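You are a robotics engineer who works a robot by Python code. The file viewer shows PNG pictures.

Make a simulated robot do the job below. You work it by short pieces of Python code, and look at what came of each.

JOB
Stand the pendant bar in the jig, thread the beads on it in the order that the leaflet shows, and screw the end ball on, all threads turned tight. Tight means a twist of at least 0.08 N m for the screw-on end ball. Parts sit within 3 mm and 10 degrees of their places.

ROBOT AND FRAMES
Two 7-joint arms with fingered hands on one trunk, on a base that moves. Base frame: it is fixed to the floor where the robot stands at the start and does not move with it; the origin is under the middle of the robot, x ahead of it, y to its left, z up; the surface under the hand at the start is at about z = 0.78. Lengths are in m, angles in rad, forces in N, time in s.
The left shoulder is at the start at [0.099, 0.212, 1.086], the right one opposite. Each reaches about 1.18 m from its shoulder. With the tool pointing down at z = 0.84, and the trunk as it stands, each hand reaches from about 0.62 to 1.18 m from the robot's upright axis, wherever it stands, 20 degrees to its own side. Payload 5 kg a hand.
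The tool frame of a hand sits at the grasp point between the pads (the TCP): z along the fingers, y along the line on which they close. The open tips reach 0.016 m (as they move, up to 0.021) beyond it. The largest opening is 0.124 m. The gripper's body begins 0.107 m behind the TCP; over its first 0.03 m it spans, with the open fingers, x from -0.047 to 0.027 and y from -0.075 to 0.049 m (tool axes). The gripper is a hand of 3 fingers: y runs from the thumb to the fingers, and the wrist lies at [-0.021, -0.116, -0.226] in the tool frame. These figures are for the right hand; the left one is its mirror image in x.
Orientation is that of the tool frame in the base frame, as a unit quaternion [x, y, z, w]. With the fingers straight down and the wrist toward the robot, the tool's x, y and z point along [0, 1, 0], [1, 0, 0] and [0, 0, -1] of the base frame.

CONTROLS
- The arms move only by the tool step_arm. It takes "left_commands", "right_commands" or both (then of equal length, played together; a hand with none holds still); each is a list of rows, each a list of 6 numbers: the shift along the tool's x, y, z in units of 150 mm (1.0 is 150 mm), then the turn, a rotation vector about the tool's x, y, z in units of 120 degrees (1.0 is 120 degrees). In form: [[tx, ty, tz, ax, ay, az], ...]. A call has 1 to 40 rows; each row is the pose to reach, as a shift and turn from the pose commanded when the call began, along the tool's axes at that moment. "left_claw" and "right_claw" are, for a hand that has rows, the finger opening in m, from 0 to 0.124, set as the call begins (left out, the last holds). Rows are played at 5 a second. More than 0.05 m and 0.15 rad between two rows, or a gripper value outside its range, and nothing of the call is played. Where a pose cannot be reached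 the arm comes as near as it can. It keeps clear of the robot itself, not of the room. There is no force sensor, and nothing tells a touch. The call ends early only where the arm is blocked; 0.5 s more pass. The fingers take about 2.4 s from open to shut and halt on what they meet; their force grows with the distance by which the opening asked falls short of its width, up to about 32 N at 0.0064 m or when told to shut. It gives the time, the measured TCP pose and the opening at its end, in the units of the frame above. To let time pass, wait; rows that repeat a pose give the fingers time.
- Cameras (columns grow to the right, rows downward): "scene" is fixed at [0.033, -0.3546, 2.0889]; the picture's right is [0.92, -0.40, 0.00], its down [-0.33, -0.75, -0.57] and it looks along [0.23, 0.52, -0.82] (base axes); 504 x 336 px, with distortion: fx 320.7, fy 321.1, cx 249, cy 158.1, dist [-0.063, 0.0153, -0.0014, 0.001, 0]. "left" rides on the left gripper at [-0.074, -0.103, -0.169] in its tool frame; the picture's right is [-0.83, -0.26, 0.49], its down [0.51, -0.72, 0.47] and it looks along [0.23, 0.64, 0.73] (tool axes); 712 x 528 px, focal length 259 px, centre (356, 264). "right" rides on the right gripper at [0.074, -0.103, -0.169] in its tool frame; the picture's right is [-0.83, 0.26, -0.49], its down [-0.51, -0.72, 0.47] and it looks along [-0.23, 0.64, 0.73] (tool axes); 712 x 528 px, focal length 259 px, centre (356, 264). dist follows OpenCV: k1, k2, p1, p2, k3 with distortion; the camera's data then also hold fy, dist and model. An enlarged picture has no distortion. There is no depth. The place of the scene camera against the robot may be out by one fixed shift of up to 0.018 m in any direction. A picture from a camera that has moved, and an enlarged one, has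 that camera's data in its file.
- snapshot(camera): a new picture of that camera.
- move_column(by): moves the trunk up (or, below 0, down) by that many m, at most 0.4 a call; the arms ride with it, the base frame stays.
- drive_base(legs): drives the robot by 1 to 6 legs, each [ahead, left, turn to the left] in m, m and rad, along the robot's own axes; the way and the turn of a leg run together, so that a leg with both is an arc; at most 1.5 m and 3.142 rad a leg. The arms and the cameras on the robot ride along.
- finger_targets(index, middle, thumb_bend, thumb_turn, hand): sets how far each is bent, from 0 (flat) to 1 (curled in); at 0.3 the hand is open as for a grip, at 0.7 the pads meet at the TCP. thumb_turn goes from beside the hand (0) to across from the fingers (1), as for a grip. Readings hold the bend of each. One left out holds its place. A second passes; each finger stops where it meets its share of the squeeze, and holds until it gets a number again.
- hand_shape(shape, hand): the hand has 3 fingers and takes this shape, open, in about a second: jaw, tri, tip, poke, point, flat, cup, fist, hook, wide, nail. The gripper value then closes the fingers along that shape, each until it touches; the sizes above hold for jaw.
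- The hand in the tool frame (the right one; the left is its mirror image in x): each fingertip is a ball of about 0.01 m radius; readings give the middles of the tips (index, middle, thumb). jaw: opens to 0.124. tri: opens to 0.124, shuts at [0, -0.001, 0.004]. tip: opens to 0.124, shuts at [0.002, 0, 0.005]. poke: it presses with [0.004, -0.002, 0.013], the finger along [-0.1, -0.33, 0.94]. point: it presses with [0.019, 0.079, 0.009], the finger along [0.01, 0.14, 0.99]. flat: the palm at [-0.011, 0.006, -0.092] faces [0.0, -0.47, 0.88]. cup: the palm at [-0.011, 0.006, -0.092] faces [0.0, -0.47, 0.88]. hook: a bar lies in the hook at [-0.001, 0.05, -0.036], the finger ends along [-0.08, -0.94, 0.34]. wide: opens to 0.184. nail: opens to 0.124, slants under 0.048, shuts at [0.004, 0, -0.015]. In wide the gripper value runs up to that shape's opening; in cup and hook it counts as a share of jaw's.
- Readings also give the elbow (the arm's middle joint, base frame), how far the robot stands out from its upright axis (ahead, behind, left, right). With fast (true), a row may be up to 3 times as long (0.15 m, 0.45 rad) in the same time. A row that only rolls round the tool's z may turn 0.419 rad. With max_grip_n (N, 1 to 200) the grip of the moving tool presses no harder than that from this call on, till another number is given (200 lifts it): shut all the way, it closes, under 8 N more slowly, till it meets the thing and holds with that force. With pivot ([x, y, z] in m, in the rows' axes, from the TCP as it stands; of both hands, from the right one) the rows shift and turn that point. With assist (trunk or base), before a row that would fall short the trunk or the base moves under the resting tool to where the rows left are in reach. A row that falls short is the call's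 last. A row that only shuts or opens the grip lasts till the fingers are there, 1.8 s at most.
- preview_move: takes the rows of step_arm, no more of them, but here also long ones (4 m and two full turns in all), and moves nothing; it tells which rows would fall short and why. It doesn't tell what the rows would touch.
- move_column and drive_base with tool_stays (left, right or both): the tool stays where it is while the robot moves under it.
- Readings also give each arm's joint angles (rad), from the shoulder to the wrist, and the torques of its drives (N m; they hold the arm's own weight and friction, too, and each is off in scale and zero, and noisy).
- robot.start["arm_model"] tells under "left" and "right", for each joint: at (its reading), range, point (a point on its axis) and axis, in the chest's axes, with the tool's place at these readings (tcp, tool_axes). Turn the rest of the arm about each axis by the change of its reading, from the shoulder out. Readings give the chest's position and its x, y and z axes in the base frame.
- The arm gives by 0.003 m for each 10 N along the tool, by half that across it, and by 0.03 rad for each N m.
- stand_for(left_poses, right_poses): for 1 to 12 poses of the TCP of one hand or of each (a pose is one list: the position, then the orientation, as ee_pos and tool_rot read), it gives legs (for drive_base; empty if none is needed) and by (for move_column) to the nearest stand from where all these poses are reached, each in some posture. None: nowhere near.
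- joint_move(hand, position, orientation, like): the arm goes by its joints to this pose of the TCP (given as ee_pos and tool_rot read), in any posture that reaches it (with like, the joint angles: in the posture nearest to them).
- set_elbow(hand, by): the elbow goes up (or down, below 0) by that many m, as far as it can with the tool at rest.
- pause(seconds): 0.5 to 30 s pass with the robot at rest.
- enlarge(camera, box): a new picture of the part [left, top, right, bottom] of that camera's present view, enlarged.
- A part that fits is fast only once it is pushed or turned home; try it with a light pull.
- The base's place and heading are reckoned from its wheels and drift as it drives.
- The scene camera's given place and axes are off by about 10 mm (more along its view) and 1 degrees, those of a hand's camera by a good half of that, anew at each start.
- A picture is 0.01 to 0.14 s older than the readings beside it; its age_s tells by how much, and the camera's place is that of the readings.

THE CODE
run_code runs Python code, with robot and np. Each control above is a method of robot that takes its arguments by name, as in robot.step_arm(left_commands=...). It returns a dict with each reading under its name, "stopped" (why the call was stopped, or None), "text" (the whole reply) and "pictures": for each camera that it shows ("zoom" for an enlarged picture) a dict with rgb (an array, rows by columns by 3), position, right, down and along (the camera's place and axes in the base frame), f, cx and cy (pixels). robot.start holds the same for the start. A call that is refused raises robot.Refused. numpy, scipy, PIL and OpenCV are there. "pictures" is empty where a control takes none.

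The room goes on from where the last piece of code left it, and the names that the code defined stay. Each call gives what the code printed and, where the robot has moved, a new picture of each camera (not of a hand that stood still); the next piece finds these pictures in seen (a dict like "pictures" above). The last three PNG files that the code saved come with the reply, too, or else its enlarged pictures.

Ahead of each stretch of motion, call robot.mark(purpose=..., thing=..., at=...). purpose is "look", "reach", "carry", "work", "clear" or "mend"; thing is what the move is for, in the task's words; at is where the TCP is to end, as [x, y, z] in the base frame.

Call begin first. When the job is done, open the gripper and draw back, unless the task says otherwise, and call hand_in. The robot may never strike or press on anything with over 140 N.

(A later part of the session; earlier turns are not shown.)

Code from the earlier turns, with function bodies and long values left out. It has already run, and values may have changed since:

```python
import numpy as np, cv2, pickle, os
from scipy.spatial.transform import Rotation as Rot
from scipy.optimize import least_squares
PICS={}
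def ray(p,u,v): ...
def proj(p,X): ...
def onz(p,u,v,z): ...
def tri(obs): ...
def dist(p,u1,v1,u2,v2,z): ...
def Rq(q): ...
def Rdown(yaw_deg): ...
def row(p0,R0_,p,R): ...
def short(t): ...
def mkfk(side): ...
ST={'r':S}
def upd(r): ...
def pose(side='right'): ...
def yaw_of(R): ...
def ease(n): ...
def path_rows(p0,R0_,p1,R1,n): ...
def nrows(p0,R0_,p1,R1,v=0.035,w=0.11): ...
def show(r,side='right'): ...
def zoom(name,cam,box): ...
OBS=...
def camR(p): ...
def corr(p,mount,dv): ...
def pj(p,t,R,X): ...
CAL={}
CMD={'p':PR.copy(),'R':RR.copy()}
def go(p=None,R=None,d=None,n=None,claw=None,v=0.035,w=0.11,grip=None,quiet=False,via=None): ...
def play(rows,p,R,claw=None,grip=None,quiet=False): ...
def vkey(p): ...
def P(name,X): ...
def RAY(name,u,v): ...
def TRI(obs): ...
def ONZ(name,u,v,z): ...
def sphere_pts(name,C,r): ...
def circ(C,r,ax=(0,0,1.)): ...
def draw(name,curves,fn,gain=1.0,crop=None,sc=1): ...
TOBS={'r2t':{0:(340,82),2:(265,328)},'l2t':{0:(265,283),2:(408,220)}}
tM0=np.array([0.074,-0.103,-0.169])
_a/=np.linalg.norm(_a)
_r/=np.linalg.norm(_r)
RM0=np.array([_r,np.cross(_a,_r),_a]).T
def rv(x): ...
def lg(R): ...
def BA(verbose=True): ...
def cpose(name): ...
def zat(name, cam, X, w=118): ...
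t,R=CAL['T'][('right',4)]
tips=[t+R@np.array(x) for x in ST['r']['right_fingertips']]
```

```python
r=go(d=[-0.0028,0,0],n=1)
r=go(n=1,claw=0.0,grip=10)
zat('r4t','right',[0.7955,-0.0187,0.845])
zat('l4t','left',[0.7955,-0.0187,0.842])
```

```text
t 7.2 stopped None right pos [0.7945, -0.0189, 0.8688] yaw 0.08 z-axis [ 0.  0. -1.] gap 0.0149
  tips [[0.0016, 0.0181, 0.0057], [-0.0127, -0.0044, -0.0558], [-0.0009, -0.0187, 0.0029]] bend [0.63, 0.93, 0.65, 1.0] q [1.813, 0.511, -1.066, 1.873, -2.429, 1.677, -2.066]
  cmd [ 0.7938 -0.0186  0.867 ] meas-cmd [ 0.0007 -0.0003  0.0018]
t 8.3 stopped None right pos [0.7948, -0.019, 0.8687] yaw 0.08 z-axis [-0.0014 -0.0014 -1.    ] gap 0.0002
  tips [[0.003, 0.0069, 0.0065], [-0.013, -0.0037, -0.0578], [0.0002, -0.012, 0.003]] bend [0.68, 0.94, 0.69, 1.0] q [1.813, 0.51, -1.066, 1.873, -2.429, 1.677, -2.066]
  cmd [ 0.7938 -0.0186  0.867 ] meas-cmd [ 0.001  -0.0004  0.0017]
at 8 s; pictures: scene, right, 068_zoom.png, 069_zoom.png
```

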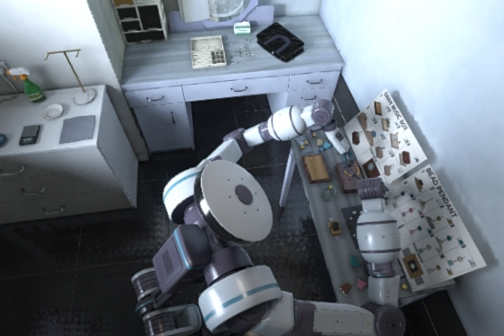

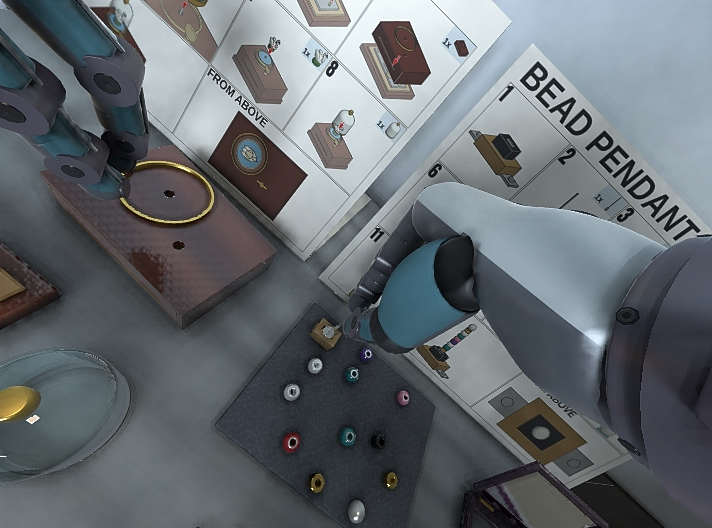

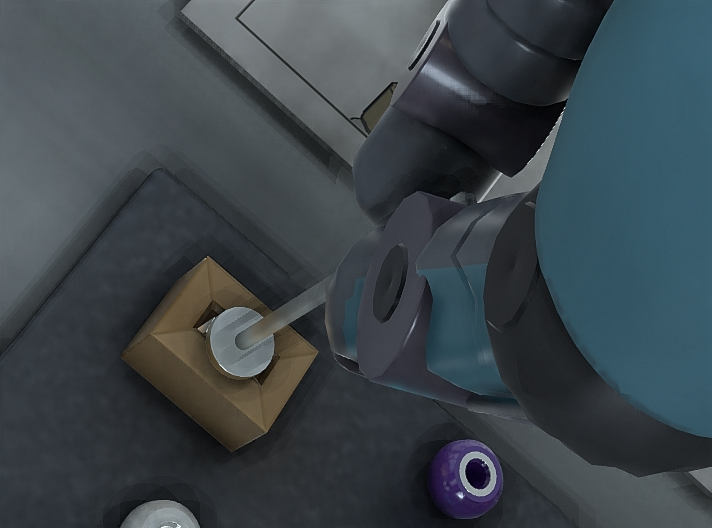

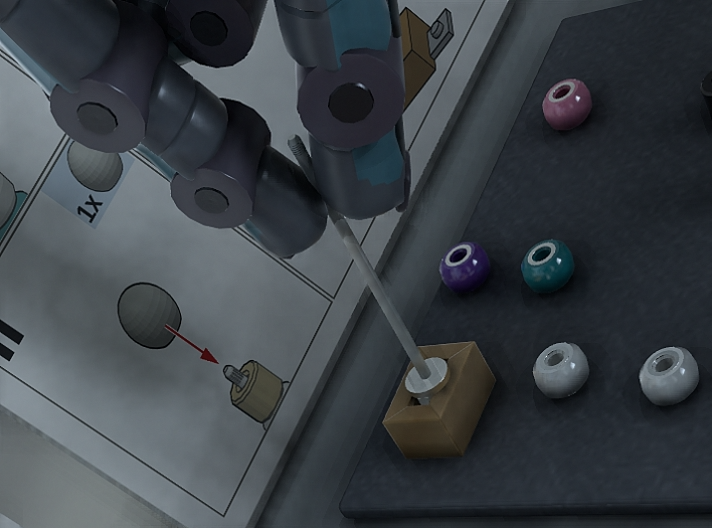

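```python
OBS['r4t']=dict(h2=(207,256),h3=(318,352),purple=(478,474))
OBS['l4t']=dict(pink=(562,91),purple=(458,255),tealA=(542,253),whiteA=(554,358),whiteB=(662,363),h4=(476,342))
zoom('r4m','right',[270,350,430,528])
zoom('r4z','right',[320,285,400,345])
BA(False)
k=PICS['r4t']['k']
t,R=CAL['T'][('right',k)]
tips=[t+R@np.array(x) for x in ST['r']['right_fingertips']]
print(tips,(tips[0]+tips[2])/2)
def plane(name,a,b):
    o,d1=RAY(name,*a);_,d2=RAY(name,*b);n=np.cross(d1,d2);n/=np.linalg.norm(n);return n,n@o
def axis_at(pl1,pl2,z):
    A=np.array([pl1[0][:2],pl2[0][:2]]);b=np.array([pl1[1]-pl1[0][2]*z,pl2[1]-pl2[0][2]*z]);return np.r_[np.linalg.solve(A,b),z]
p1=plane('r4t',(241,342),(329,287));p2=plane('l4t',(426,374),(294,139))
for z in (0.8027,0.864,0.878): print(axis_at(p1,p2,z))
draw('l4t',[(tips[i],(255,255,0)) for i in (0,2)],'o.png',gain=1.8,crop=(200,80,520,470),sc=2)
```

```text
[array([ 0.8013, -0.0162,  0.8611]), array([ 0.7907, -0.0322,  0.9254]), array([ 0.7824, -0.019 ,  0.8646])] [ 0.7919 -0.0176  0.8628]
[ 0.7941 -0.018   0.8027]
[ 0.7923 -0.0181  0.864 ]
[ 0.7919 -0.0182  0.878 ]
at 8 s; pictures: o.png
```

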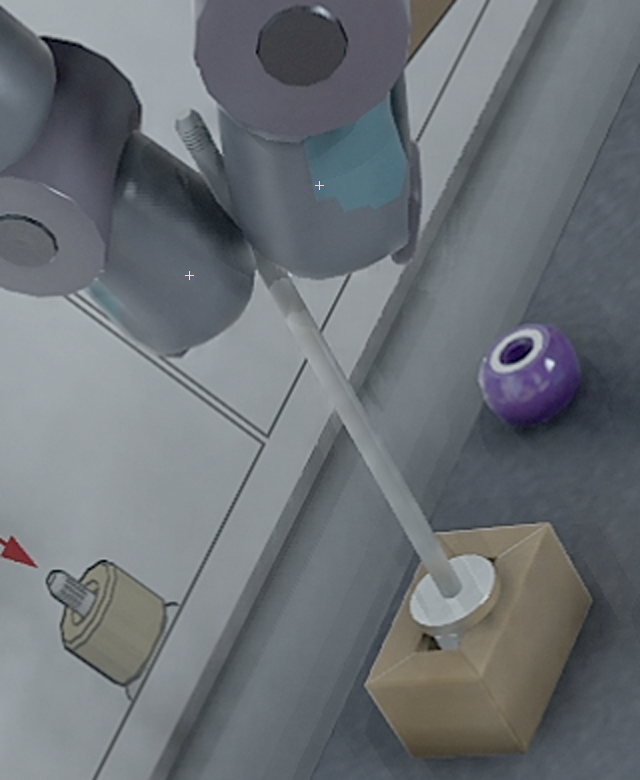

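```python
robot.mark(purpose='carry',thing='pendant bar',at=[0.613,-0.032,0.879])
r=go(d=[0.001,0,0.040],n=6)
zat('r5t','right',[0.7945,-0.0187,0.865])
zat('l5t','left',[0.7945,-0.0187,0.85],w=150)
```

```text
t 9.9 stopped None right pos [0.7957, -0.02, 0.9085] yaw 0.08 z-axis [-0.0014 -0.0014 -1.    ] gap 0.0002
  tips [[0.0045, 0.0063, 0.0048], [-0.0139, -0.0037, -0.0685], [0.0, -0.0124, 0.0043]] bend [0.68, 1.0, 0.69, 1.0] q [1.866, 0.501, -1.045, 1.864, -2.382, 1.717, -2.077]
  cmd [ 0.7948 -0.0186  0.907 ] meas-cmd [ 0.0009 -0.0014  0.0015]
at 10 s; pictures: scene, right, 074_zoom.png, 075_zoom.png
```

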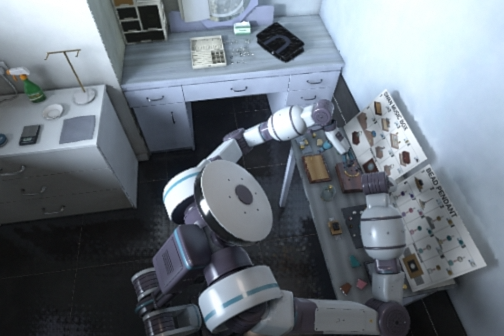

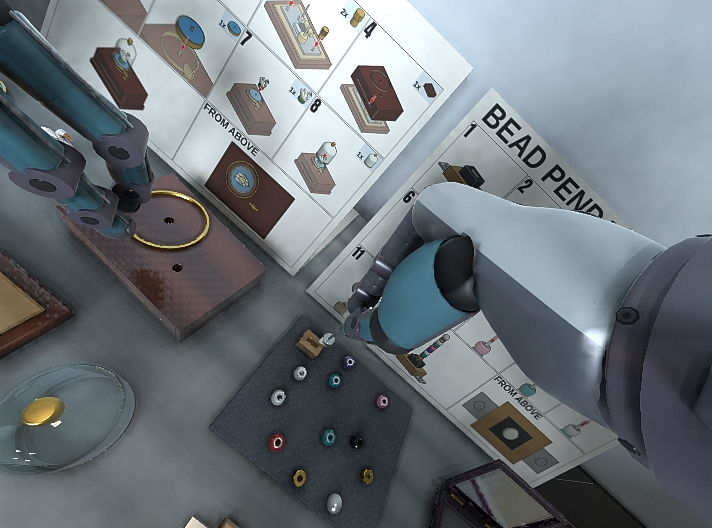

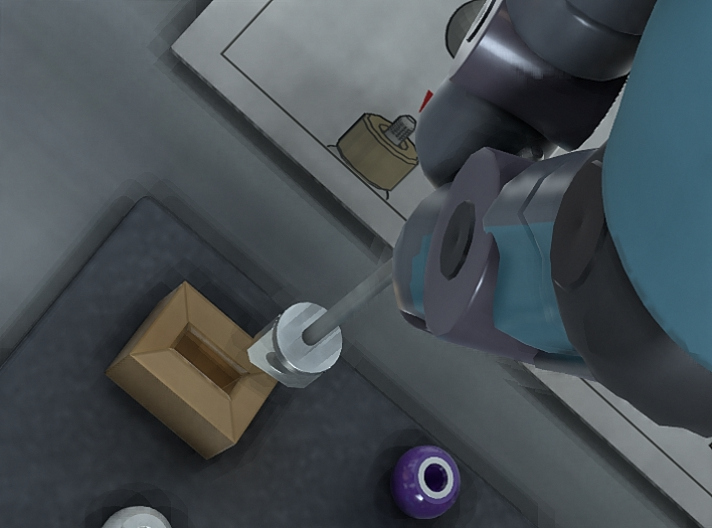

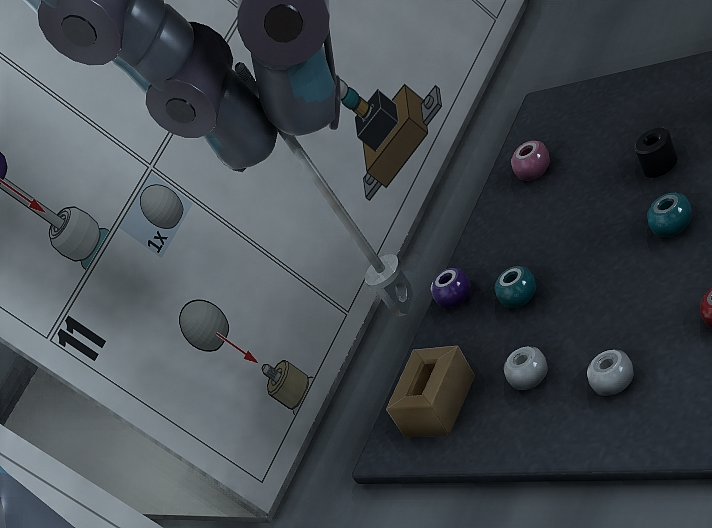

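```python
OBS['r5t']=dict(h2=(185,282),purple=(436,478))
OBS['l5t']=dict(pink=(527,150),purple=(446,278),tealA=(511,277),whiteA=(522,358),whiteB=(606,363),h4=(458,345),black=(652,138),tealB=(667,203))
zoom('r5m','right',[255,345,415,528])
zoom('r5z','right',[306,322,350,355])
zat('l5z','left',[0.7945,-0.0187,0.838],w=44)
```

```text
at 10 s; pictures: 077_zoom.png, 078_zoom.png, 079_zoom.png
```

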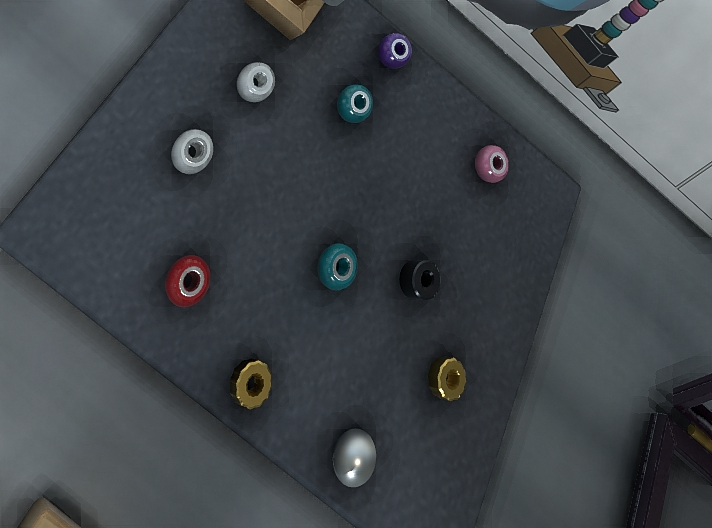

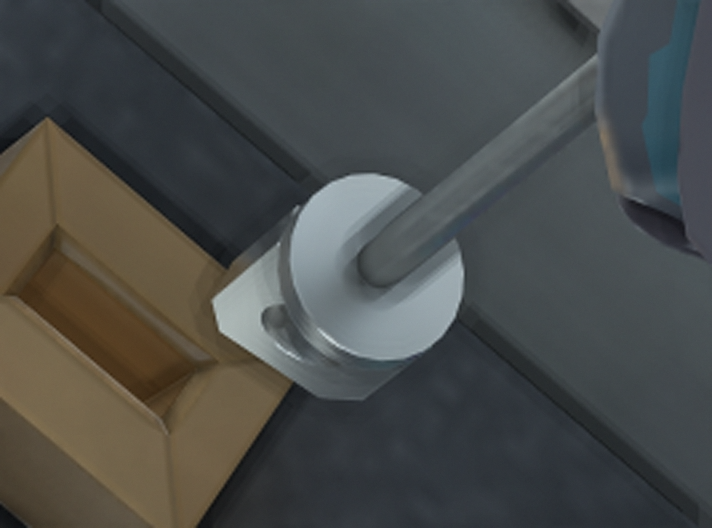

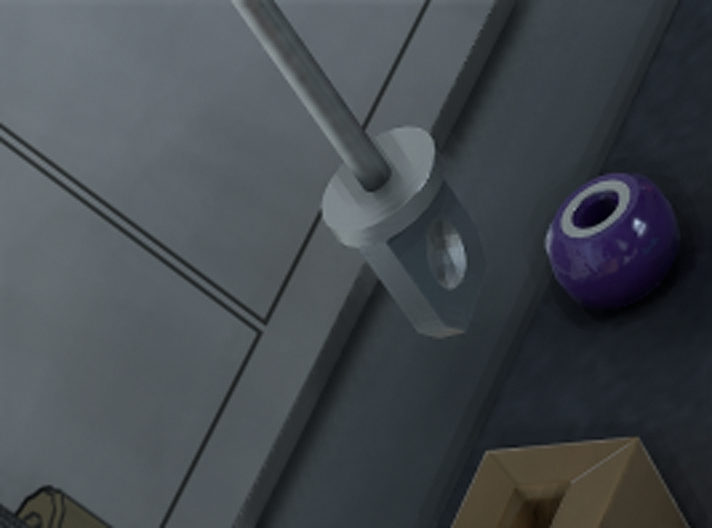

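```python
OBS['r5m']=dict(tealA=(360,102),whiteA=(260,80),whiteB=(195,151),red=(192,281),tealB=(343,266),black=(427,278),pink=(498,162),goldA=(255,384),goldB=(452,379),ball=(354,458))
BA(False)
k=PICS['r5t']['k'];t,R=CAL['T'][('right',k)];print(t,t-CMD['p'])
F=TRI([('r5z',377,266),('l5z',378,179)]);print('flange',F)
p1=plane('r5t',(310,338),(391,272));p2=plane('l5t',(381,268),(240,67))
A0=axis_at(p1,p2,F[0][2]);A1=axis_at(p1,p2,F[0][2]+0.075);print(A0,A1,(A1-A0)/0.075)
print('top',TRI([('r5t',539,152),('l5t',240,67)]))
for nm,o in {'cU+':[('r5z',212,302),('l5z',444,323)],'cB+':[('r5z',220,333),('l5z',466,333)],'cB-':[('r5z',318,398),('l5z',486,263)],'cU-':[('r5z',362,401),('l5z',482,240)]}.items(): print(nm,TRI(o))
draw('l5z',[],'o1.png',gain=2.0,crop=(280,90,560,370),sc=2.5)
draw('r5z',[],'o2.png',gain=1.0,crop=(180,150,500,430),sc=2.5)
```

```text
[ 0.7957 -0.0197  0.9078] [ 0.0009 -0.0011  0.0008]
flange (array([ 0.7895, -0.0217,  0.8431]), array([0.0001, 0.0001]))
[ 0.7895 -0.0219  0.8431] [ 0.7939 -0.0191  0.9181] [0.058  0.0371 1.    ]
top (array([ 0.7945, -0.0198,  0.9176]), array([0.0003, 0.0003]))
cU+ (array([ 0.7879, -0.0159,  0.8303]), array([0.0002, 0.0002]))
cB+ (array([ 0.7878, -0.0182,  0.8268]), array([0.0002, 0.0002]))
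cB- (array([ 0.7864, -0.0258,  0.8278]), array([0.0002, 0.0002]))
cU- (array([ 0.7872, -0.0286,  0.8283]), array([0., 0.]))
at 10 s; pictures: o1.png, o2.png
```

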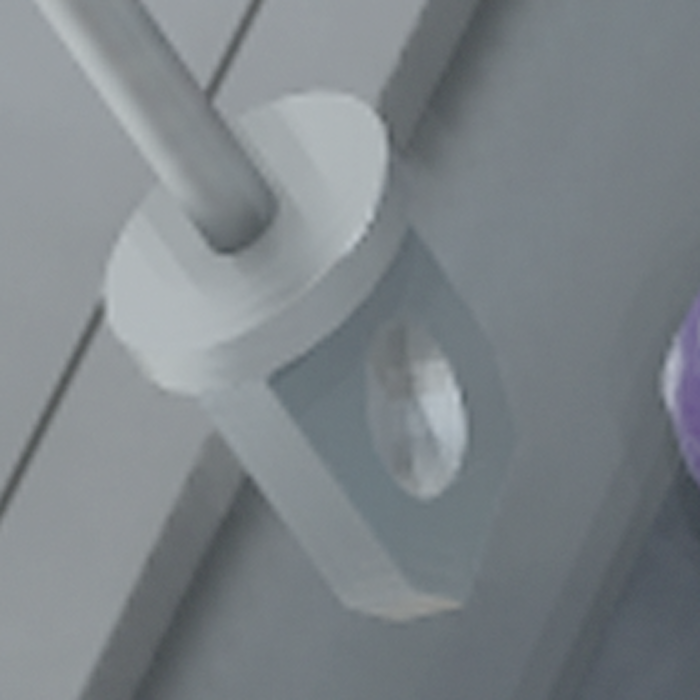

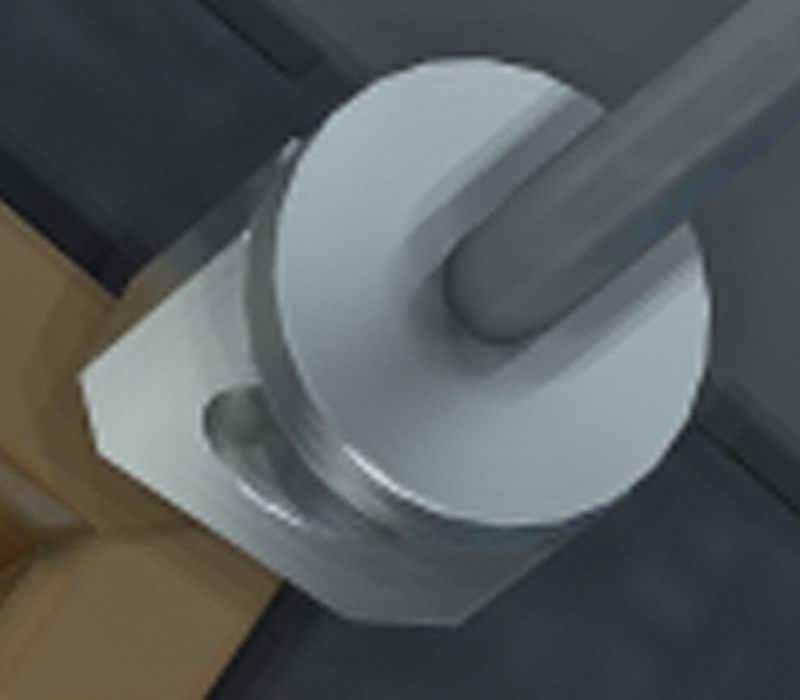

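```python
def barR(x): # tilt x,y slopes and yaw
    a=np.array([x[3],x[4],1.]);a/=np.linalg.norm(a);e1=np.array([np.cos(x[5]),np.sin(x[5]),0]);e1-=a*(e1@a);e1/=np.linalg.norm(e1)
    return np.array([e1,np.cross(a,e1),a]).T
def barpts(s):
    W,T,h1,h2,w2,h0=s
    d={'F':(0,0,0),'top':(0,0,0.0750)}
    for sy,ny in ((1,'+'),(-1,'-')):
        for sx,nx in ((-1,'n'),(1,'f')):
            d['U'+ny+nx]=(sx*T/2,sy*W/2,-h1);d['B'+ny+nx]=(sx*T/2,sy*w2/2,-h2);d['T'+ny+nx]=(sx*T/2,sy*W/2,-h0)
    return {k:np.array(v) for k,v in d.items()}
def fitbar(obs,lines,x0,s0,free=True):
    def res(y):
        x=y[:6];s=y[6:] if free else s0;R=barR(x);pt=barpts(s);out=[]
        for n,k,u,v in obs: out+=list((P(n,x[:3]+R@pt[k])-[u,v])*1555/max(PICS[n]['f'],1555))
        for n,u,v in lines:
            a,b=P(n,x[:3]),P(n,x[:3]+R@pt['top']);dd=(b-a)/np.linalg.norm(b-a);e=np.array([u,v])-a
            out.append((dd[0]*e[1]-dd[1]*e[0])*1555/max(PICS[n]['f'],1555))
        return np.array(out)
    s=least_squares(res,np.r_[x0,s0] if free else np.array(x0),x_scale=0.001)
    print('res',np.round(s.fun,1));return s.x
ob=[('r5z','F',377,266),('l5z','F',378,179),('r5z','U+n',212,301.2),('r5z','B+n',218.8,330.8),('r5z','B-n',320,398.4),('r5z','U-n',364,400.4),('r5z','U+f',228.8,263.2),
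('l5z','U+n',442,326),('l5z','U+f',416.8,331.2),('l5z','B+n',466,331.2),('l5z','B+f',440,338),('l5z','B-n',487.2,264),('l5z','T+n',387.2,241.2),('l5z','T+f',360.8,248.8),('l5t','top',240,67)]
y=fitbar(ob,[('r5z',597,85),('l5z',255,0)],[0.7895,-0.0217,0.8431,0.058,0.037,-0.2],[0.012,0.003,0.013,0.016,0.008,0.002])
print(y,np.degrees(y[5]));BS=y[6:].copy();BX=y[:6].copy()
# slot size
for n,pts_ in (('r1j',[(303,241),(326,221),(389,270),(364,293)]),('r0j',[(274,187),(300,174),(355,222),(329,237)])):
    Q=np.array([ONZ(n,u,v,0.8118) for u,v in pts_]);print(Q,[np.linalg.norm(Q[i]-Q[(i+1)%4]) for i in range(4)],Q.mean(0))
print(np.mean([CAL['X'][j] for j in ('j1','j2','j3','j4')],0))
draw('r1j',[],'o1.png',gain=2.2,crop=(270,190,430,320),sc=4)
draw('r0j',[],'o2.png',gain=2.2,crop=(240,145,400,275),sc=4)
```

```text
res [-0.2 -0.1  0.6 -0.3 -0.4 -1.1  0.  -0.3  0.2 -0.5 -0.  -0.4  0.9 -0.7  1.6 -0.3  1.1  0.2  0.6 -0.1  0.5 -0.2  0.6 -0.2 -0.1  0.2 -0.2  0.  -0.1 -0.2 -0.
  0.1]
[ 0.7894 -0.0216  0.8432  0.0565  0.0386 -0.1385  0.0122  0.0029  0.013   0.016   0.0081  0.002 ] -7.937426126896878
[[ 0.6129 -0.0255  0.8118]
 [ 0.6163 -0.0264  0.8118]
 [ 0.6133 -0.0385  0.8118]
 [ 0.6095 -0.0375  0.8118]] [np.float64(0.003483357663453571), np.float64(0.01244878115674937), np.float64(0.0039117182907102074), np.float64(0.012457750309865474)] [ 0.613  -0.032   0.8118]
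[[ 0.6129 -0.0257  0.8118]
 [ 0.6166 -0.0268  0.8118]
 [ 0.6132 -0.0388  0.8118]
 [ 0.6093 -0.0378  0.8118]] [np.float64(0.003790511580492962), np.float64(0.012430511752069238), np.float64(0.004011366222578771), np.float64(0.012647545881395893)] [ 0.613  -0.0323  0.8118]
[ 0.613  -0.032   0.8122]
at 10 s; pictures: o1.png, o2.png
```

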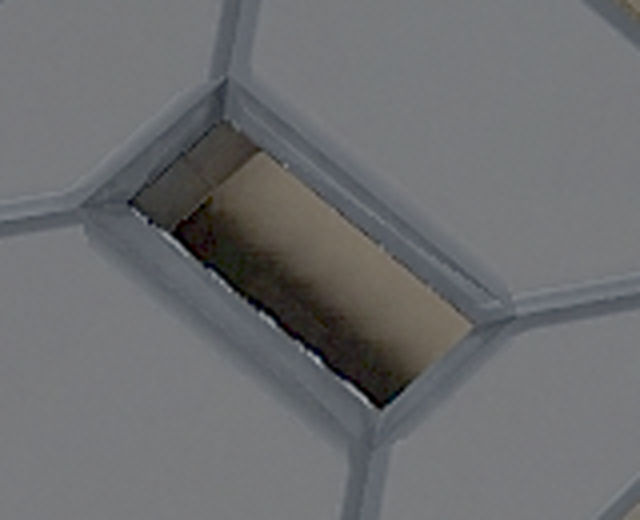

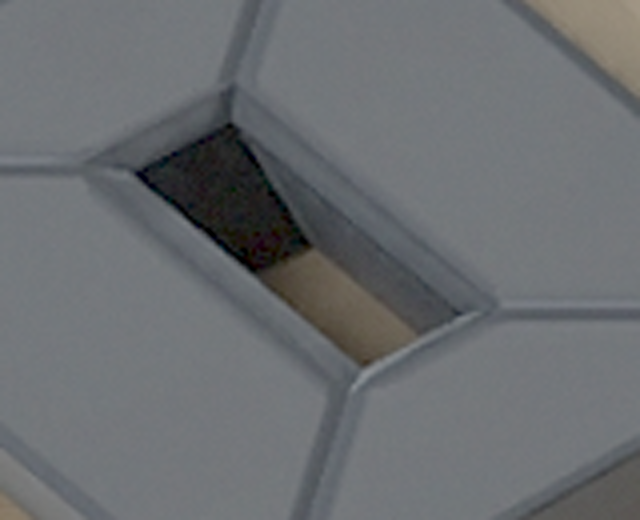

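```python
k=PICS['r5t']['k'];t,R=CAL['T'][('right',k)]
Rb=barR(BX);Rgoal=Rot.from_euler('z',-15.1,degrees=True).as_matrix()
dR=Rgoal@Rb.T
Fgoal=np.array([0.613,-0.032,0.834])
tnew=Fgoal+dR@(t-BX[:3])
Rnew=dR@CMD['R']
print(tnew,np.degrees(lg(dR)))
pcmd=tnew-np.array([0.001,-0.001,0.0005])
rows=path_rows(CMD['p'],CMD['R'],pcmd,Rnew,9)
pv=robot.preview_move(right_commands=rows);print(pv['text'])
if 'would fall short' not in pv['text']:
    r=go(pcmd,Rnew,n=9)
    zat('r6t','right',[0.613,-0.032,0.82],w=70)
    zat('l6t','left',[0.613,-0.032,0.82],w=80)
    zat('l6u','left',[0.613,-0.032,0.86],w=170)
```

```text
[ 0.6155 -0.0329  0.8989] [ 2.0063 -3.3667 -7.0931]
every row is in reach
right fingertips at the last pose, as now bent (base frame): [[0.621, -0.029, 0.894], [0.605, -0.047, 0.967], [0.603, -0.031, 0.894]]
t 12.2 stopped None right pos [0.6143, -0.0332, 0.899] yaw -7.21 z-axis [ 0.0617  0.0358 -0.9974] gap 0.0002
  tips [[0.0037, 0.0022, 0.0044], [-0.0128, -0.0031, -0.0718], [-0.0004, -0.0109, 0.0028]] bend [0.7, 1.0, 0.69, 1.0] q [2.108, 0.682, -1.384, 2.358, -2.246, 1.791, -1.463]
  cmd [ 0.6145 -0.0319  0.8984] meas-cmd [-0.0002 -0.0013  0.0006]
at 13 s; pictures: scene, right, 082_zoom.png, 083_zoom.png, 084_zoom.png
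```

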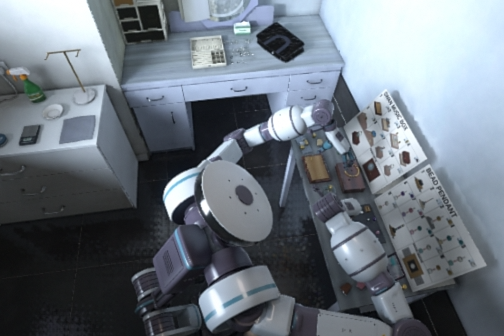

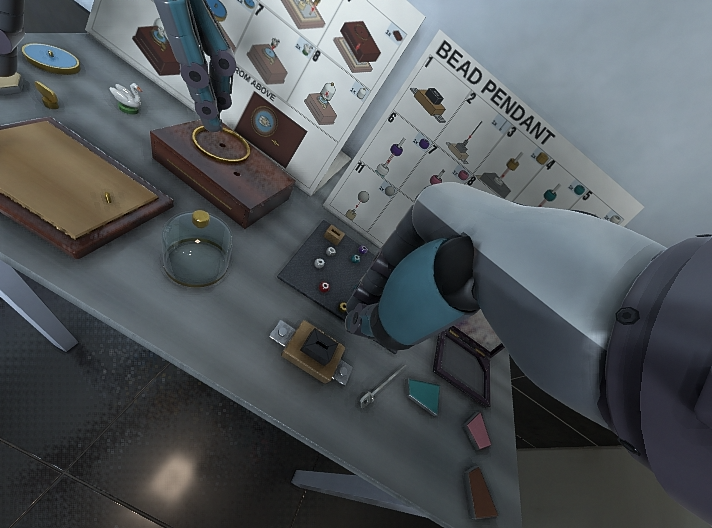

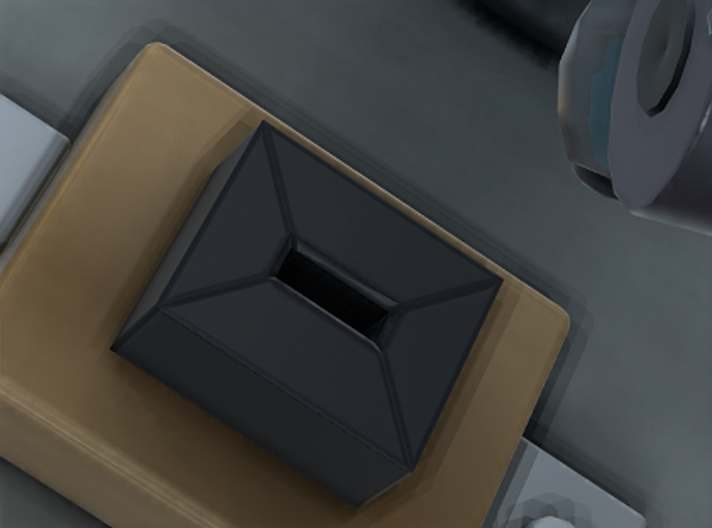

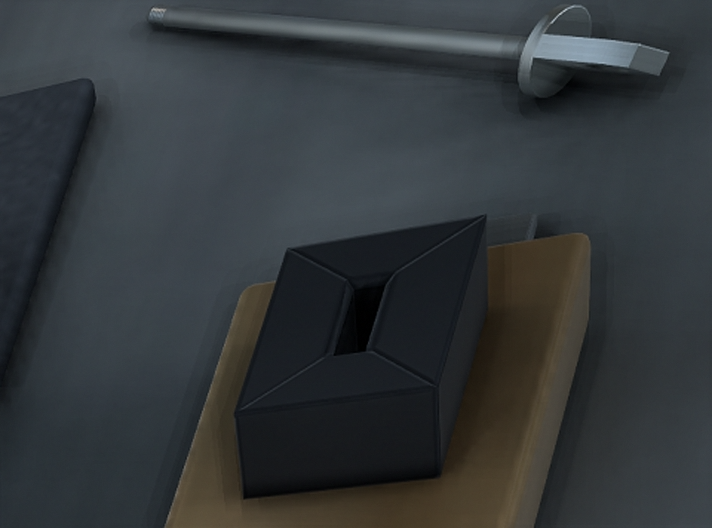

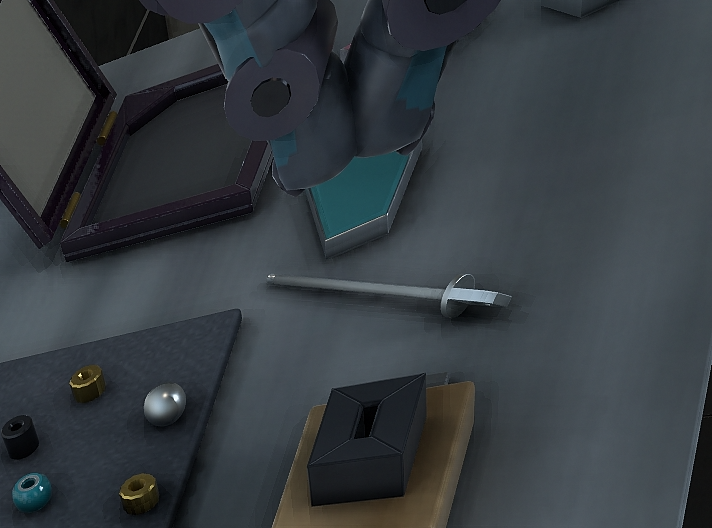

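```python
zoom('r6b','right',[345,355,425,415])
zoom('l6b','left',[478,72,558,132])
zoom('l6m','left',[368,100,500,200])
```

```text
at 13 s; pictures: 086_zoom.png, 087_zoom.png, 088_zoom.png
```

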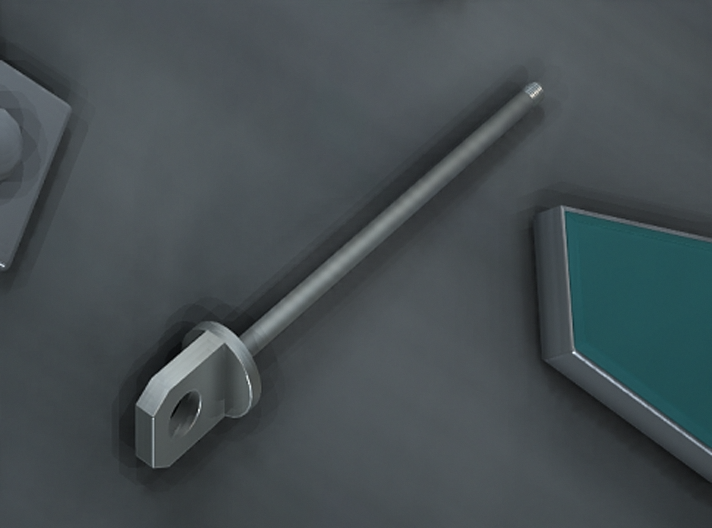

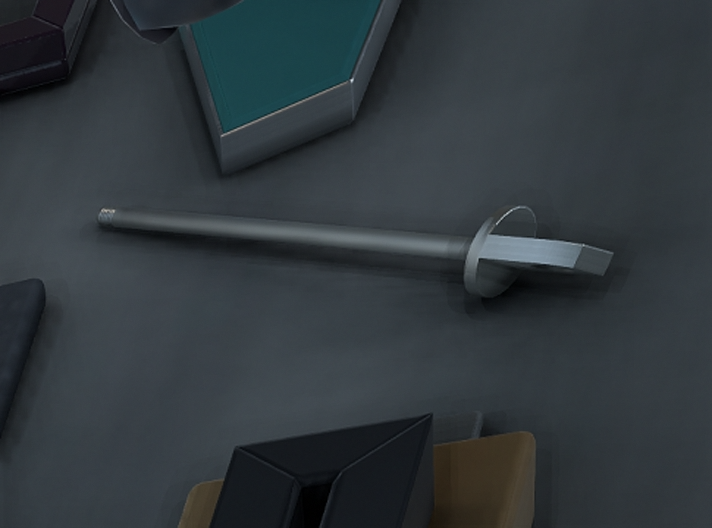

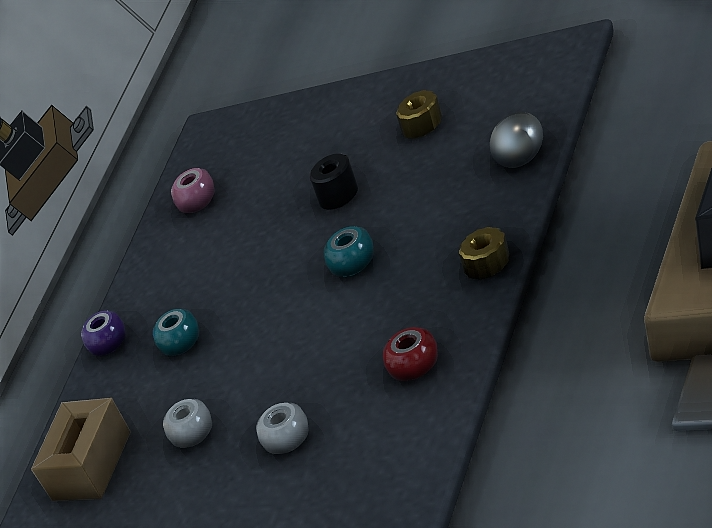

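```python
OBS['l6m']=dict(pink=(187,179),purple=(98,321),tealA=(171,320),whiteA=(183,411),whiteB=(278,415),h4=(112,398),black=(330,166),tealB=(346,239),red=(406,341),goldA=(482,240),goldB=(417,102),ball=(517,140))
OBS['l6t']=dict(j2=(234,413),j1=(439,386),j4=(487,214),j3=(287,249))
OBS['r6t']=dict(j1=(158,305),j2=(263,121),j3=(503,280),j4=(413,472))
zoom('r6m','right',[270,205,388,320])
```

```text
at 13 s; pictures: 089_zoom.png
```

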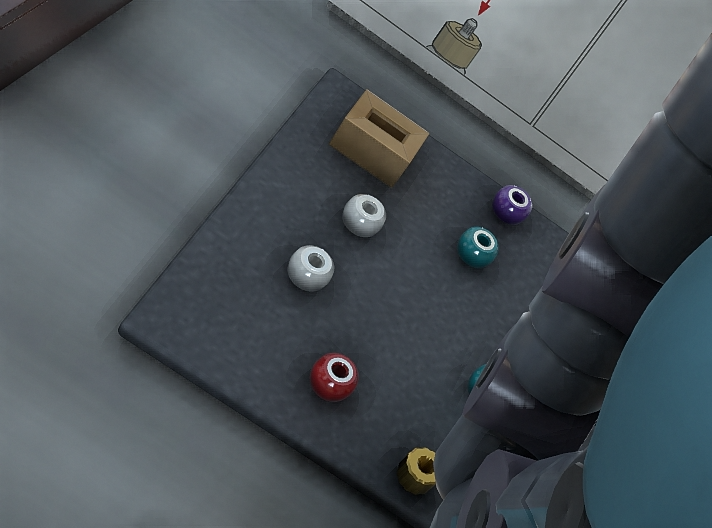

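```python
OBS['r6m']=dict(purple=(518,197),tealA=(484,240),whiteA=(369,208),whiteB=(316,261),red=(341,369),h2=(367,90),h3=(428,133))
import time;t0=time.time();BA();print(time.time()-t0)
def fitbar6(obs,lines,t0,R0_,verbose=True):
    pt=barpts(BS)
    def res(x):
        R=rv(x[3:])@R0_;out=[]
        for n,k,u,v in obs: out+=list((P(n,x[:3]+R@pt[k])-[u,v])*1555/max(PICS[n]['f'],1555))
        for n,u,v in lines:
            a,b=P(n,x[:3]),P(n,x[:3]+R@pt['top']);dd=(b-a)/np.linalg.norm(b-a);e=np.array([u,v])-a
            out.append((dd[0]*e[1]-dd[1]*e[0])*1555/max(PICS[n]['f'],1555))
        return np.array(out)
    s=least_squares(res,np.r_[t0,0,0,0],x_scale=0.001)
    if verbose: print('res',np.round(s.fun,1))
    return s.x[:3],rv(s.x[3:])@R0_
print(TRI([('r6b',538,87),('l6b',98,215)]))
# bar frame: z to the tip, y = eye width (up), x = y cross z
R0b=np.array([[0,1,0],[0,0,1],[1,0,0.]]).T
ob=[('r6b','top',538,87),('l6b','top',98,215),('r6b','T+f',209,331),('r6b','U+f',150,380),('r6b','U+n',168,389),('r6b','B+f',136,405),('r6b','B+n',154,416),('r6b','B-n',155,468),
('l6b','T+n',489,235),('l6b','T+f',479,257),('l6b','U+n',584,245),('l6b','U+f',575,268),('l6b','B+n',614,253),('l6b','B+f',604,276)]
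tb,Rb=fitbar6(ob,[],[0.58,-0.13,0.79],R0b);print(tb);print(Rb);print('tip',tb+Rb[:,2]*0.075)
print('teal tile',TRI([('r6b',564,206),('l6b',220,133)]),TRI([('r6b',575,351),('l6b',352,80)]),TRI([('r6b',542,360),('l6b',356,120)]))
print('mat corner',ONZ('l6m',611,20,0.787),'jig base corner',ONZ('l6t',588,236,0.797),ONZ('l6t',243,288,0.797))
```

```text
mount {'right': array([ 0.001 , -0.0099, -0.0084, -0.0015, -0.0012,  0.0017]), 'left': array([ 0.0026, -0.0025, -0.0026, -0.002 ,  0.0056,  0.0049])}
('left', 0) [0.716  0.1675 1.2151] 
('left', 2) [0.6253 0.2837 1.0612] [0. 0. 0.]
('left', 3) [0.6249 0.2837 1.0612] [ 0.0014  0.0012 -0.003 ]
('left', 4) [0.6248 0.2837 1.0612] [ 0.0014  0.0014 -0.0032]
('left', 6) [0.6249 0.2837 1.0613] [ 0.0014  0.0014 -0.0033]
('left', 7) [0.625  0.2837 1.0613] [ 0.0015  0.0012 -0.0032]
('left', 8) [0.6251 0.2837 1.0613] [ 0.0015  0.0011 -0.0032]
('right', 0) tool [ 0.631  -0.2873  1.0333] -camgiven [-0.0005  0.0005  0.0009  0.0003 -0.0001  0.0002] -reading [-0.0008 -0.0014 -0.0008] -cmd 
('right', 2) tool [ 0.7142 -0.1506  0.9739] -camgiven [ 0.0002  0.0003  0.0003  0.0007 -0.0011 -0.0013] -reading [ 0.0008  0.     -0.0002] -cmd 
('right', 3) tool [ 0.8    -0.0141  0.9047] -camgiven [ 0.0008  0.0004  0.001  -0.0011  0.0006  0.0015] -reading [ 0.0002  0.0005 -0.0004] -cmd [-0.001  -0.0011 -0.0003]
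('right', 4) tool [ 0.7978 -0.0192  0.8669] -camgiven [-0.0001  0.0003  0.0005 -0.001   0.0011 -0.0003] -reading [ 0.0006  0.0002 -0.0003] -cmd [ 0.0012 -0.0006 -0.0001]
('right', 6) tool [ 0.7943 -0.0192  0.8676] -camgiven [-0.0002 -0.     -0.0003  0.0002  0.0002  0.0001] -reading [-0.0005 -0.0002 -0.0011] -cmd [ 0.0005 -0.0006  0.0006]
('right', 7) tool [ 0.7956 -0.0197  0.9078] -camgiven [ 0.0001 -0.0004  0.0008  0.0005  0.0002 -0.0012] -reading [-0.0001  0.0003 -0.0007] -cmd [ 0.0008 -0.0011  0.0008]
('right', 8) tool [ 0.6147 -0.0324  0.8987] -camgiven [ 0.0003 -0.0003  0.0004  0.0004 -0.0012  0.0005] -reading [ 0.0004  0.0008 -0.0003] -cmd [ 0.0002 -0.0005  0.0003]
rms 0.8853723563613894 [('r0j', 'j1', array([-2.018 , -0.9304])), ('r0j', 'j3', array([ 2.7976, -0.3581])), ('r0j', 'j4', array([0.8003, 2.2753])), ('r1j', 'j3', array([-0.4621, -3.6166])), ('l2t', 'bartop0', array([-2.6064, -1.1266])), ('l6t', 'j1', array([-2.2874, -0.282 ])), ('r2t', 'tip2', array([5.0925, 0.5789])), ('l2t', 'tip0', array([ 3.6003, -0.6244])), ('l2t', 'tip2', array([3.5185, 0.2673])), ('r3t', 'tip0', array([-1.9313, -3.3649])), ('l3t', 'tip0', array([2.7343, 2.1706])), ('l3t', 'tip2', array([ 1.3784, -4.7133]))]
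ball [ 0.6705 -0.0971  0.7923]
barbase0 [ 0.7947 -0.0181  0.803 ]
bartop0 [ 0.7949 -0.0181  0.8781]
black [ 0.7229 -0.1063  0.7978]
goldA [ 0.6793 -0.0558  0.795 ]
goldB [ 0.6984 -0.1265  0.7948]
h1 [ 0.7888 -0.0035  0.8013]
h2 [ 0.8066 -0.0077  0.8006]
h3 [ 0.8002 -0.0327  0.8007]
h4 [ 0.7828 -0.0283  0.8012]
h4b [ 0.7826 -0.0286  0.7874]
j1 [ 0.6055 -0.0136  0.8121]
j2 [ 0.6285 -0.0197  0.8119]
j3 [ 0.6202 -0.0504  0.8119]
j4 [ 0.5972 -0.0442  0.8122]
pink [ 0.7715 -0.1286  0.7957]
purple [ 0.796  -0.0716  0.7958]
red [ 0.6981 -0.0239  0.796 ]
tealA [ 0.7698 -0.0614  0.7959]
tealB [ 0.717  -0.0734  0.7959]
whiteA [ 0.7616 -0.0203  0.7957]
whiteB [ 0.7323 -0.0083  0.7959]
10.725929260253906
(array([ 0.6364, -0.1643,  0.782 ]), array([0.0003, 0.0003]))
res [ -2.4  -3.8   3.   -2.   -5.3   2.7  -3.3   3.6  -3.7   5.3  -4.2   5.3  -4.7   5.8  -3.2   6.1   5.5  -0.8   5.8  -0.3 -11.7  -3.6 -12.4  -3.4 -13.3  -6.8
 -13.4  -6.6]
[ 0.5823 -0.1095  0.7875]
[[ 0.4509  0.5367  0.7132]
 [ 0.5087  0.502  -0.6994]
 [-0.7334  0.6782 -0.0467]]
tip [ 0.6358 -0.162   0.784 ]
teal tile (array([ 0.617 , -0.1641,  0.7886]), array([0.0002, 0.0002])) (array([ 0.5977, -0.1662,  0.7879]), array([0., 0.])) (array([ 0.5973, -0.1654,  0.7813]), array([0., 0.]))
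mat corner [ 0.6457 -0.1442  0.787 ] jig base corner [ 0.5847 -0.0531  0.797 ] [ 0.6262 -0.0647  0.797 ]
at 13 s; pictures: none, as the robot has not moved
```

```python
for nm,o in {'T+f':[('r6b',209,331),('l6b',479,257)],'T+n':[('r6b',226,339),('l6b',489,235)],'U+f':[('r6b',150,380),('l6b',575,268)],'U+n':[('r6b',168,389),('l6b',584,245)],'B+f':[('r6b',136,405),('l6b',604,276)],'B+n':[('r6b',154,416),('l6b',614,253)]}.items(): print(nm,TRI(o))
draw('r6b',[],'o1.png',gain=1.6,crop=(110,300,310,490),sc=3.5)
draw('l6b',[],'o2.png',gain=1.6,crop=(430,180,640,320),sc=3.5)
```

```text
T+f (array([ 0.5858, -0.1058,  0.79  ]), array([0., 0.]))
T+n (array([ 0.5846, -0.107 ,  0.7924]), array([0.0002, 0.0002]))
U+f (array([ 0.5763, -0.0963,  0.7908]), array([0.0017, 0.0017]))
U+n (array([ 0.5752, -0.0978,  0.7931]), array([0.0018, 0.0018]))
B+f (array([ 0.5732, -0.0955,  0.7889]), array([0.0021, 0.0021]))
B+n (array([ 0.5719, -0.097 ,  0.791 ]), array([0.0022, 0.0022]))
at 13 s; pictures: o1.png, o2.png
```

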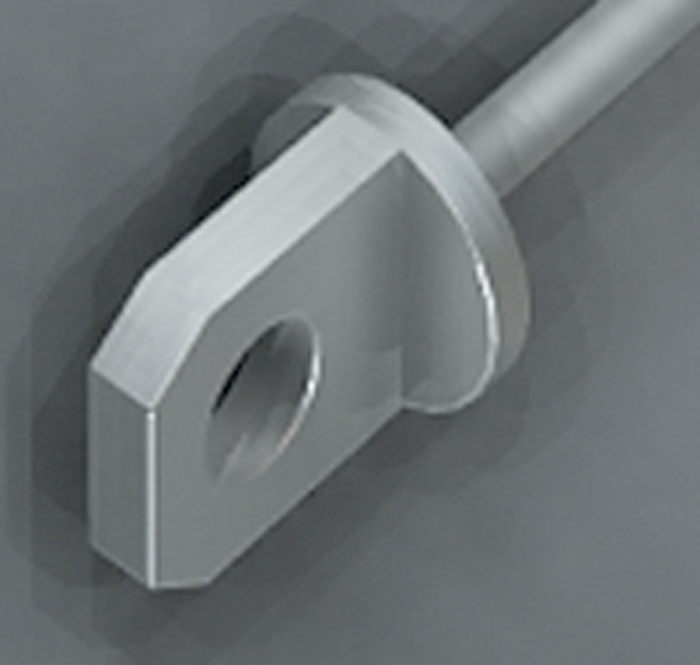

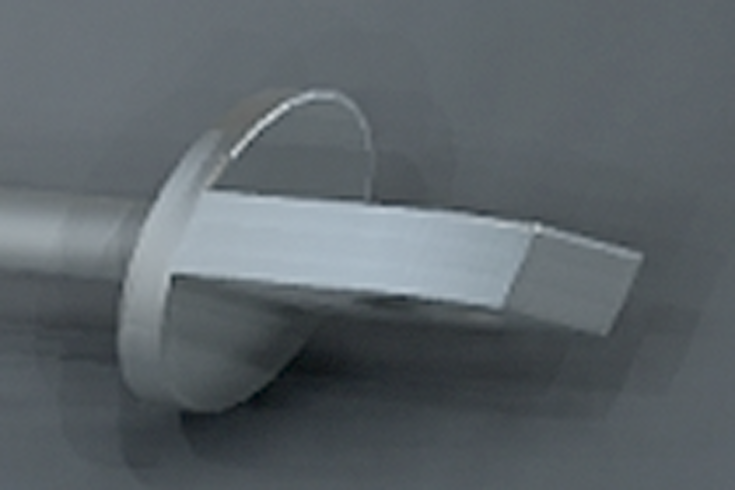

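```python
ob=[('r6b','top',538,87),('l6b','top',98,215),('r6b','T+f',207,331),('r6b','T+n',225,343),('r6b','U+f',151,378),('r6b','U+n',169,390),('r6b','B+f',136,405),('r6b','B+n',153.5,416),('r6b','B-n',153.5,468),('r6b','B-f',136,456),('r6b','U-n',169,466),
('l6b','T+n',489,235),('l6b','T+f',479,257),('l6b','B+n',583,244),('l6b','B+f',574,268),('l6b','B-n',614,253),('l6b','B-f',604,276)]
tb,Rb=fitbar6(ob,[],[0.58,-0.13,0.79],R0b);print(tb);print(Rb);print('tip',tb+Rb[:,2]*0.075)
zb_=Rb[:,2];print('rod yaw',np.degrees(np.arctan2(zb_[1],zb_[0])),'eye roll from vertical',np.degrees(np.arcsin(Rb[2,0])))
for uv in [(0,262),(215,365),(420,470),(505,520)]: print('table edge',ONZ('r6t',*((np.array(uv)-[356,264])*PICS['r6t']['f']/259.2+[PICS['r6t']['cx'],PICS['r6t']['cy']]),0.781))
for uv in [(408,378),(440,385),(437,417),(408,396),(466,428),(478,412),(490,448),(466,465),(480,465),(496,518),(470,520),(436,372),(489,405),(490,362),(445,330),(512,350)]: print('things',uv,ONZ('r6t',*((np.array(uv)-[356,264])*PICS['r6t']['f']/259.2+[PICS['r6t']['cx'],PICS['r6t']['cy']]),0.788))
```

```text
res [-0.3 -1.3  2.2 -0.1  0.5 -1.1  0.  -1.3  0.7 -0.   0.2  0.2 -0.  -0.2 -0.2  0.9 -0.1  0.5  0.2 -0.   0.2  0.5 -0.3 -0.1 -0.3  0.2  0.9  0.5 -0.2 -0.1  0.3
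  0.4 -0.1  0.3]
[ 0.5834 -0.1105  0.7868]
[[ 0.4761  0.5281  0.7032]
 [ 0.529   0.4667 -0.7087]
 [-0.7025  0.7094 -0.0572]]
tip [ 0.6361 -0.1636  0.7825]
rod yaw -45.226552747181834 eye roll from vertical -44.62417511525129
table edge [0.6059 0.2491 0.781 ]
table edge [0.5734 0.0592 0.781 ]
table edge [ 0.5256 -0.1844  0.781 ]
table edge [ 0.4954 -0.307   0.781 ]
things (408, 378) [ 0.6174 -0.1634  0.788 ]
things (440, 385) [ 0.622 -0.217  0.788]
things (437, 417) [ 0.5815 -0.2078  0.788 ]
things (408, 396) [ 0.5957 -0.1632  0.788 ]
things (466, 428) [ 0.5783 -0.2556  0.788 ]
things (478, 412) [ 0.6025 -0.2826  0.788 ]
things (490, 448) [ 0.5629 -0.2942  0.788 ]
things (466, 465) [ 0.5388 -0.2478  0.788 ]
things (480, 465) [ 0.542  -0.2713  0.788 ]
things (496, 518) [ 0.4961 -0.2843  0.788 ]
things (470, 520) [ 0.4912 -0.2441  0.788 ]
things (436, 372) [ 0.6379 -0.2116  0.788 ]
things (489, 405) [ 0.6167 -0.3077  0.788 ]
things (490, 362) [ 0.6859 -0.3296  0.788 ]
things (445, 330) [ 0.7112 -0.237   0.788 ]
things (512, 350) [ 0.7272 -0.397   0.788 ]
at 13 s; pictures: none, as the robot has not moved
```

```python
def Rx(a): return Rot.from_euler('x',a,degrees=True).as_matrix()
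def Ry(a): return Rot.from_euler('y',a,degrees=True).as_matrix()
def Rz(a): return Rot.from_euler('z',a,degrees=True).as_matrix()
def multi_rows(way,ns):
    p0,R0_=CMD['p'],CMD['R'];rows=[];pa,Ra=p0,R0_
    for (pb,Rb_),n in zip(way,ns):
        r_=lg(Ra.T@Rb_)
        for s in np.arange(1,n+1)/n:
            p=pa+(np.asarray(pb)-pa)*s;R=Ra@rv(r_*s)
            rows.append(row(p0,R0_,p,R))
        pa,Ra=np.asarray(pb),Rb_
    return rows
G=tb+Rb[:,2]*0.045
for tilt in (0,20):
    Rg=Rdown(-135.2)@Ry(-tilt)
    pg=G+Rg[:,2]*0.012
    print('tilt',tilt,'Rg',Rg.T)
    dR=Rz(-15.1+180)@Rb.T
    for dRi in (Rz(-15.1)@Rb.T,Rz(164.9)@Rb.T):
        Rf=dRi@Rg;pf=np.array([0.613,-0.032,0.834])+dRi@(pg-tb)
        print(' final z',Rf[:,2],'wrist',pf+Rf@[-0.021,-0.116,-0.226],'turn',np.degrees(np.linalg.norm(lg(dRi))))
        if Rf[1,2]>0:
            way=[(pg+[0,0,0.05],Rg),(pg,Rg),(pg+[0,0,0.03],Rg),(pf,Rf)]
            pv=robot.preview_move(right_commands=multi_rows(way,[10,2,2,10]));print(pv['text'][:700])
```

```text
tilt 0 Rg [[ 0.7046 -0.7096  0.    ]
 [-0.7096 -0.7046  0.    ]
 [ 0.      0.     -1.    ]]
 final z [ 0.4934 -0.8679  0.0572] wrist [0.6088 0.21   0.8457] turn 94.21908000401635
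 final z [-0.4934  0.8679  0.0572] wrist [ 0.6172 -0.274   0.8457] turn 169.60965841091615
every row is in reach
right fingertips at the last pose, as now bent (base frame): [[0.609, -0.016, 0.884], [0.638, -0.083, 0.863], [0.599, -0.024, 0.88]]
tilt 20 Rg [[ 0.6621 -0.6668 -0.342 ]
 [-0.7096 -0.7046  0.    ]
 [-0.241   0.2427 -0.9397]]
 final z [ 0.4732 -0.8327 -0.2877] wrist [0.6096 0.2088 0.9204] turn 94.21908000401635
 final z [-0.4732  0.8327 -0.2877] wrist [ 0.6164 -0.2728  0.9204] turn 169.60965841091615
every row is in reach
right fingertips at the last pose, as now bent (base frame): [[0.609, -0.015, 0.878], [0.639, -0.085, 0.883], [0.599, -0.024, 0.875]]
at 13 s; pictures: scene
```

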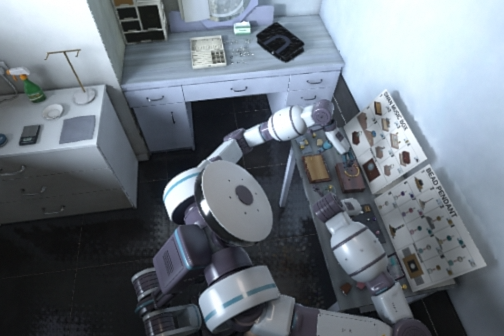

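```python
G=tb+Rb[:,2]*0.036
Rg=Rdown(-135.2)@Ry(-20)
pg=G-Rg@np.array([0.004,0,-0.012])
robot.mark(purpose='mend',thing='pendant bar',at=[float(x) for x in pg])
r=upd(robot.hand_shape(shape='nail',hand='right'));show(r)
r=go(pg+[0,0,0.028],Rg,claw=0.014)
zat('r7t','right',G+[0,0,0.015])
zat('l7t','left',G+[0,0,0.02],w=100)
```

```text
t 13.7 stopped None right pos [0.6139, -0.0332, 0.899] yaw -7.12 z-axis [ 0.0589  0.036  -0.9976] gap 0.1112
  tips [[0.0014, 0.0657, 0.0051], [-0.0128, -0.005, -0.0584], [-0.0003, -0.0698, 0.0024]] bend [0.32, 0.94, 0.34, 0.98] q [2.108, 0.681, -1.384, 2.358, -2.243, 1.792, -1.464]
t 18.7 stopped None right pos [0.6028, -0.1308, 0.8025] yaw -135.19 z-axis [-0.2396  0.2447 -0.9395] gap 0.014
  tips [[0.0062, 0.0166, -0.0141], [-0.0132, -0.0031, -0.0565], [0.0028, -0.0182, -0.0161]] bend [0.73, 0.93, 0.5, 1.0] q [2.468, 0.565, -2.073, 1.759, -0.929, 1.735, 0.148]
  cmd [ 0.6031 -0.1304  0.8028] meas-cmd [-0.0003 -0.0004 -0.0003]
at 19 s; pictures: scene, right, 095_zoom.png, 096_zoom.png
```

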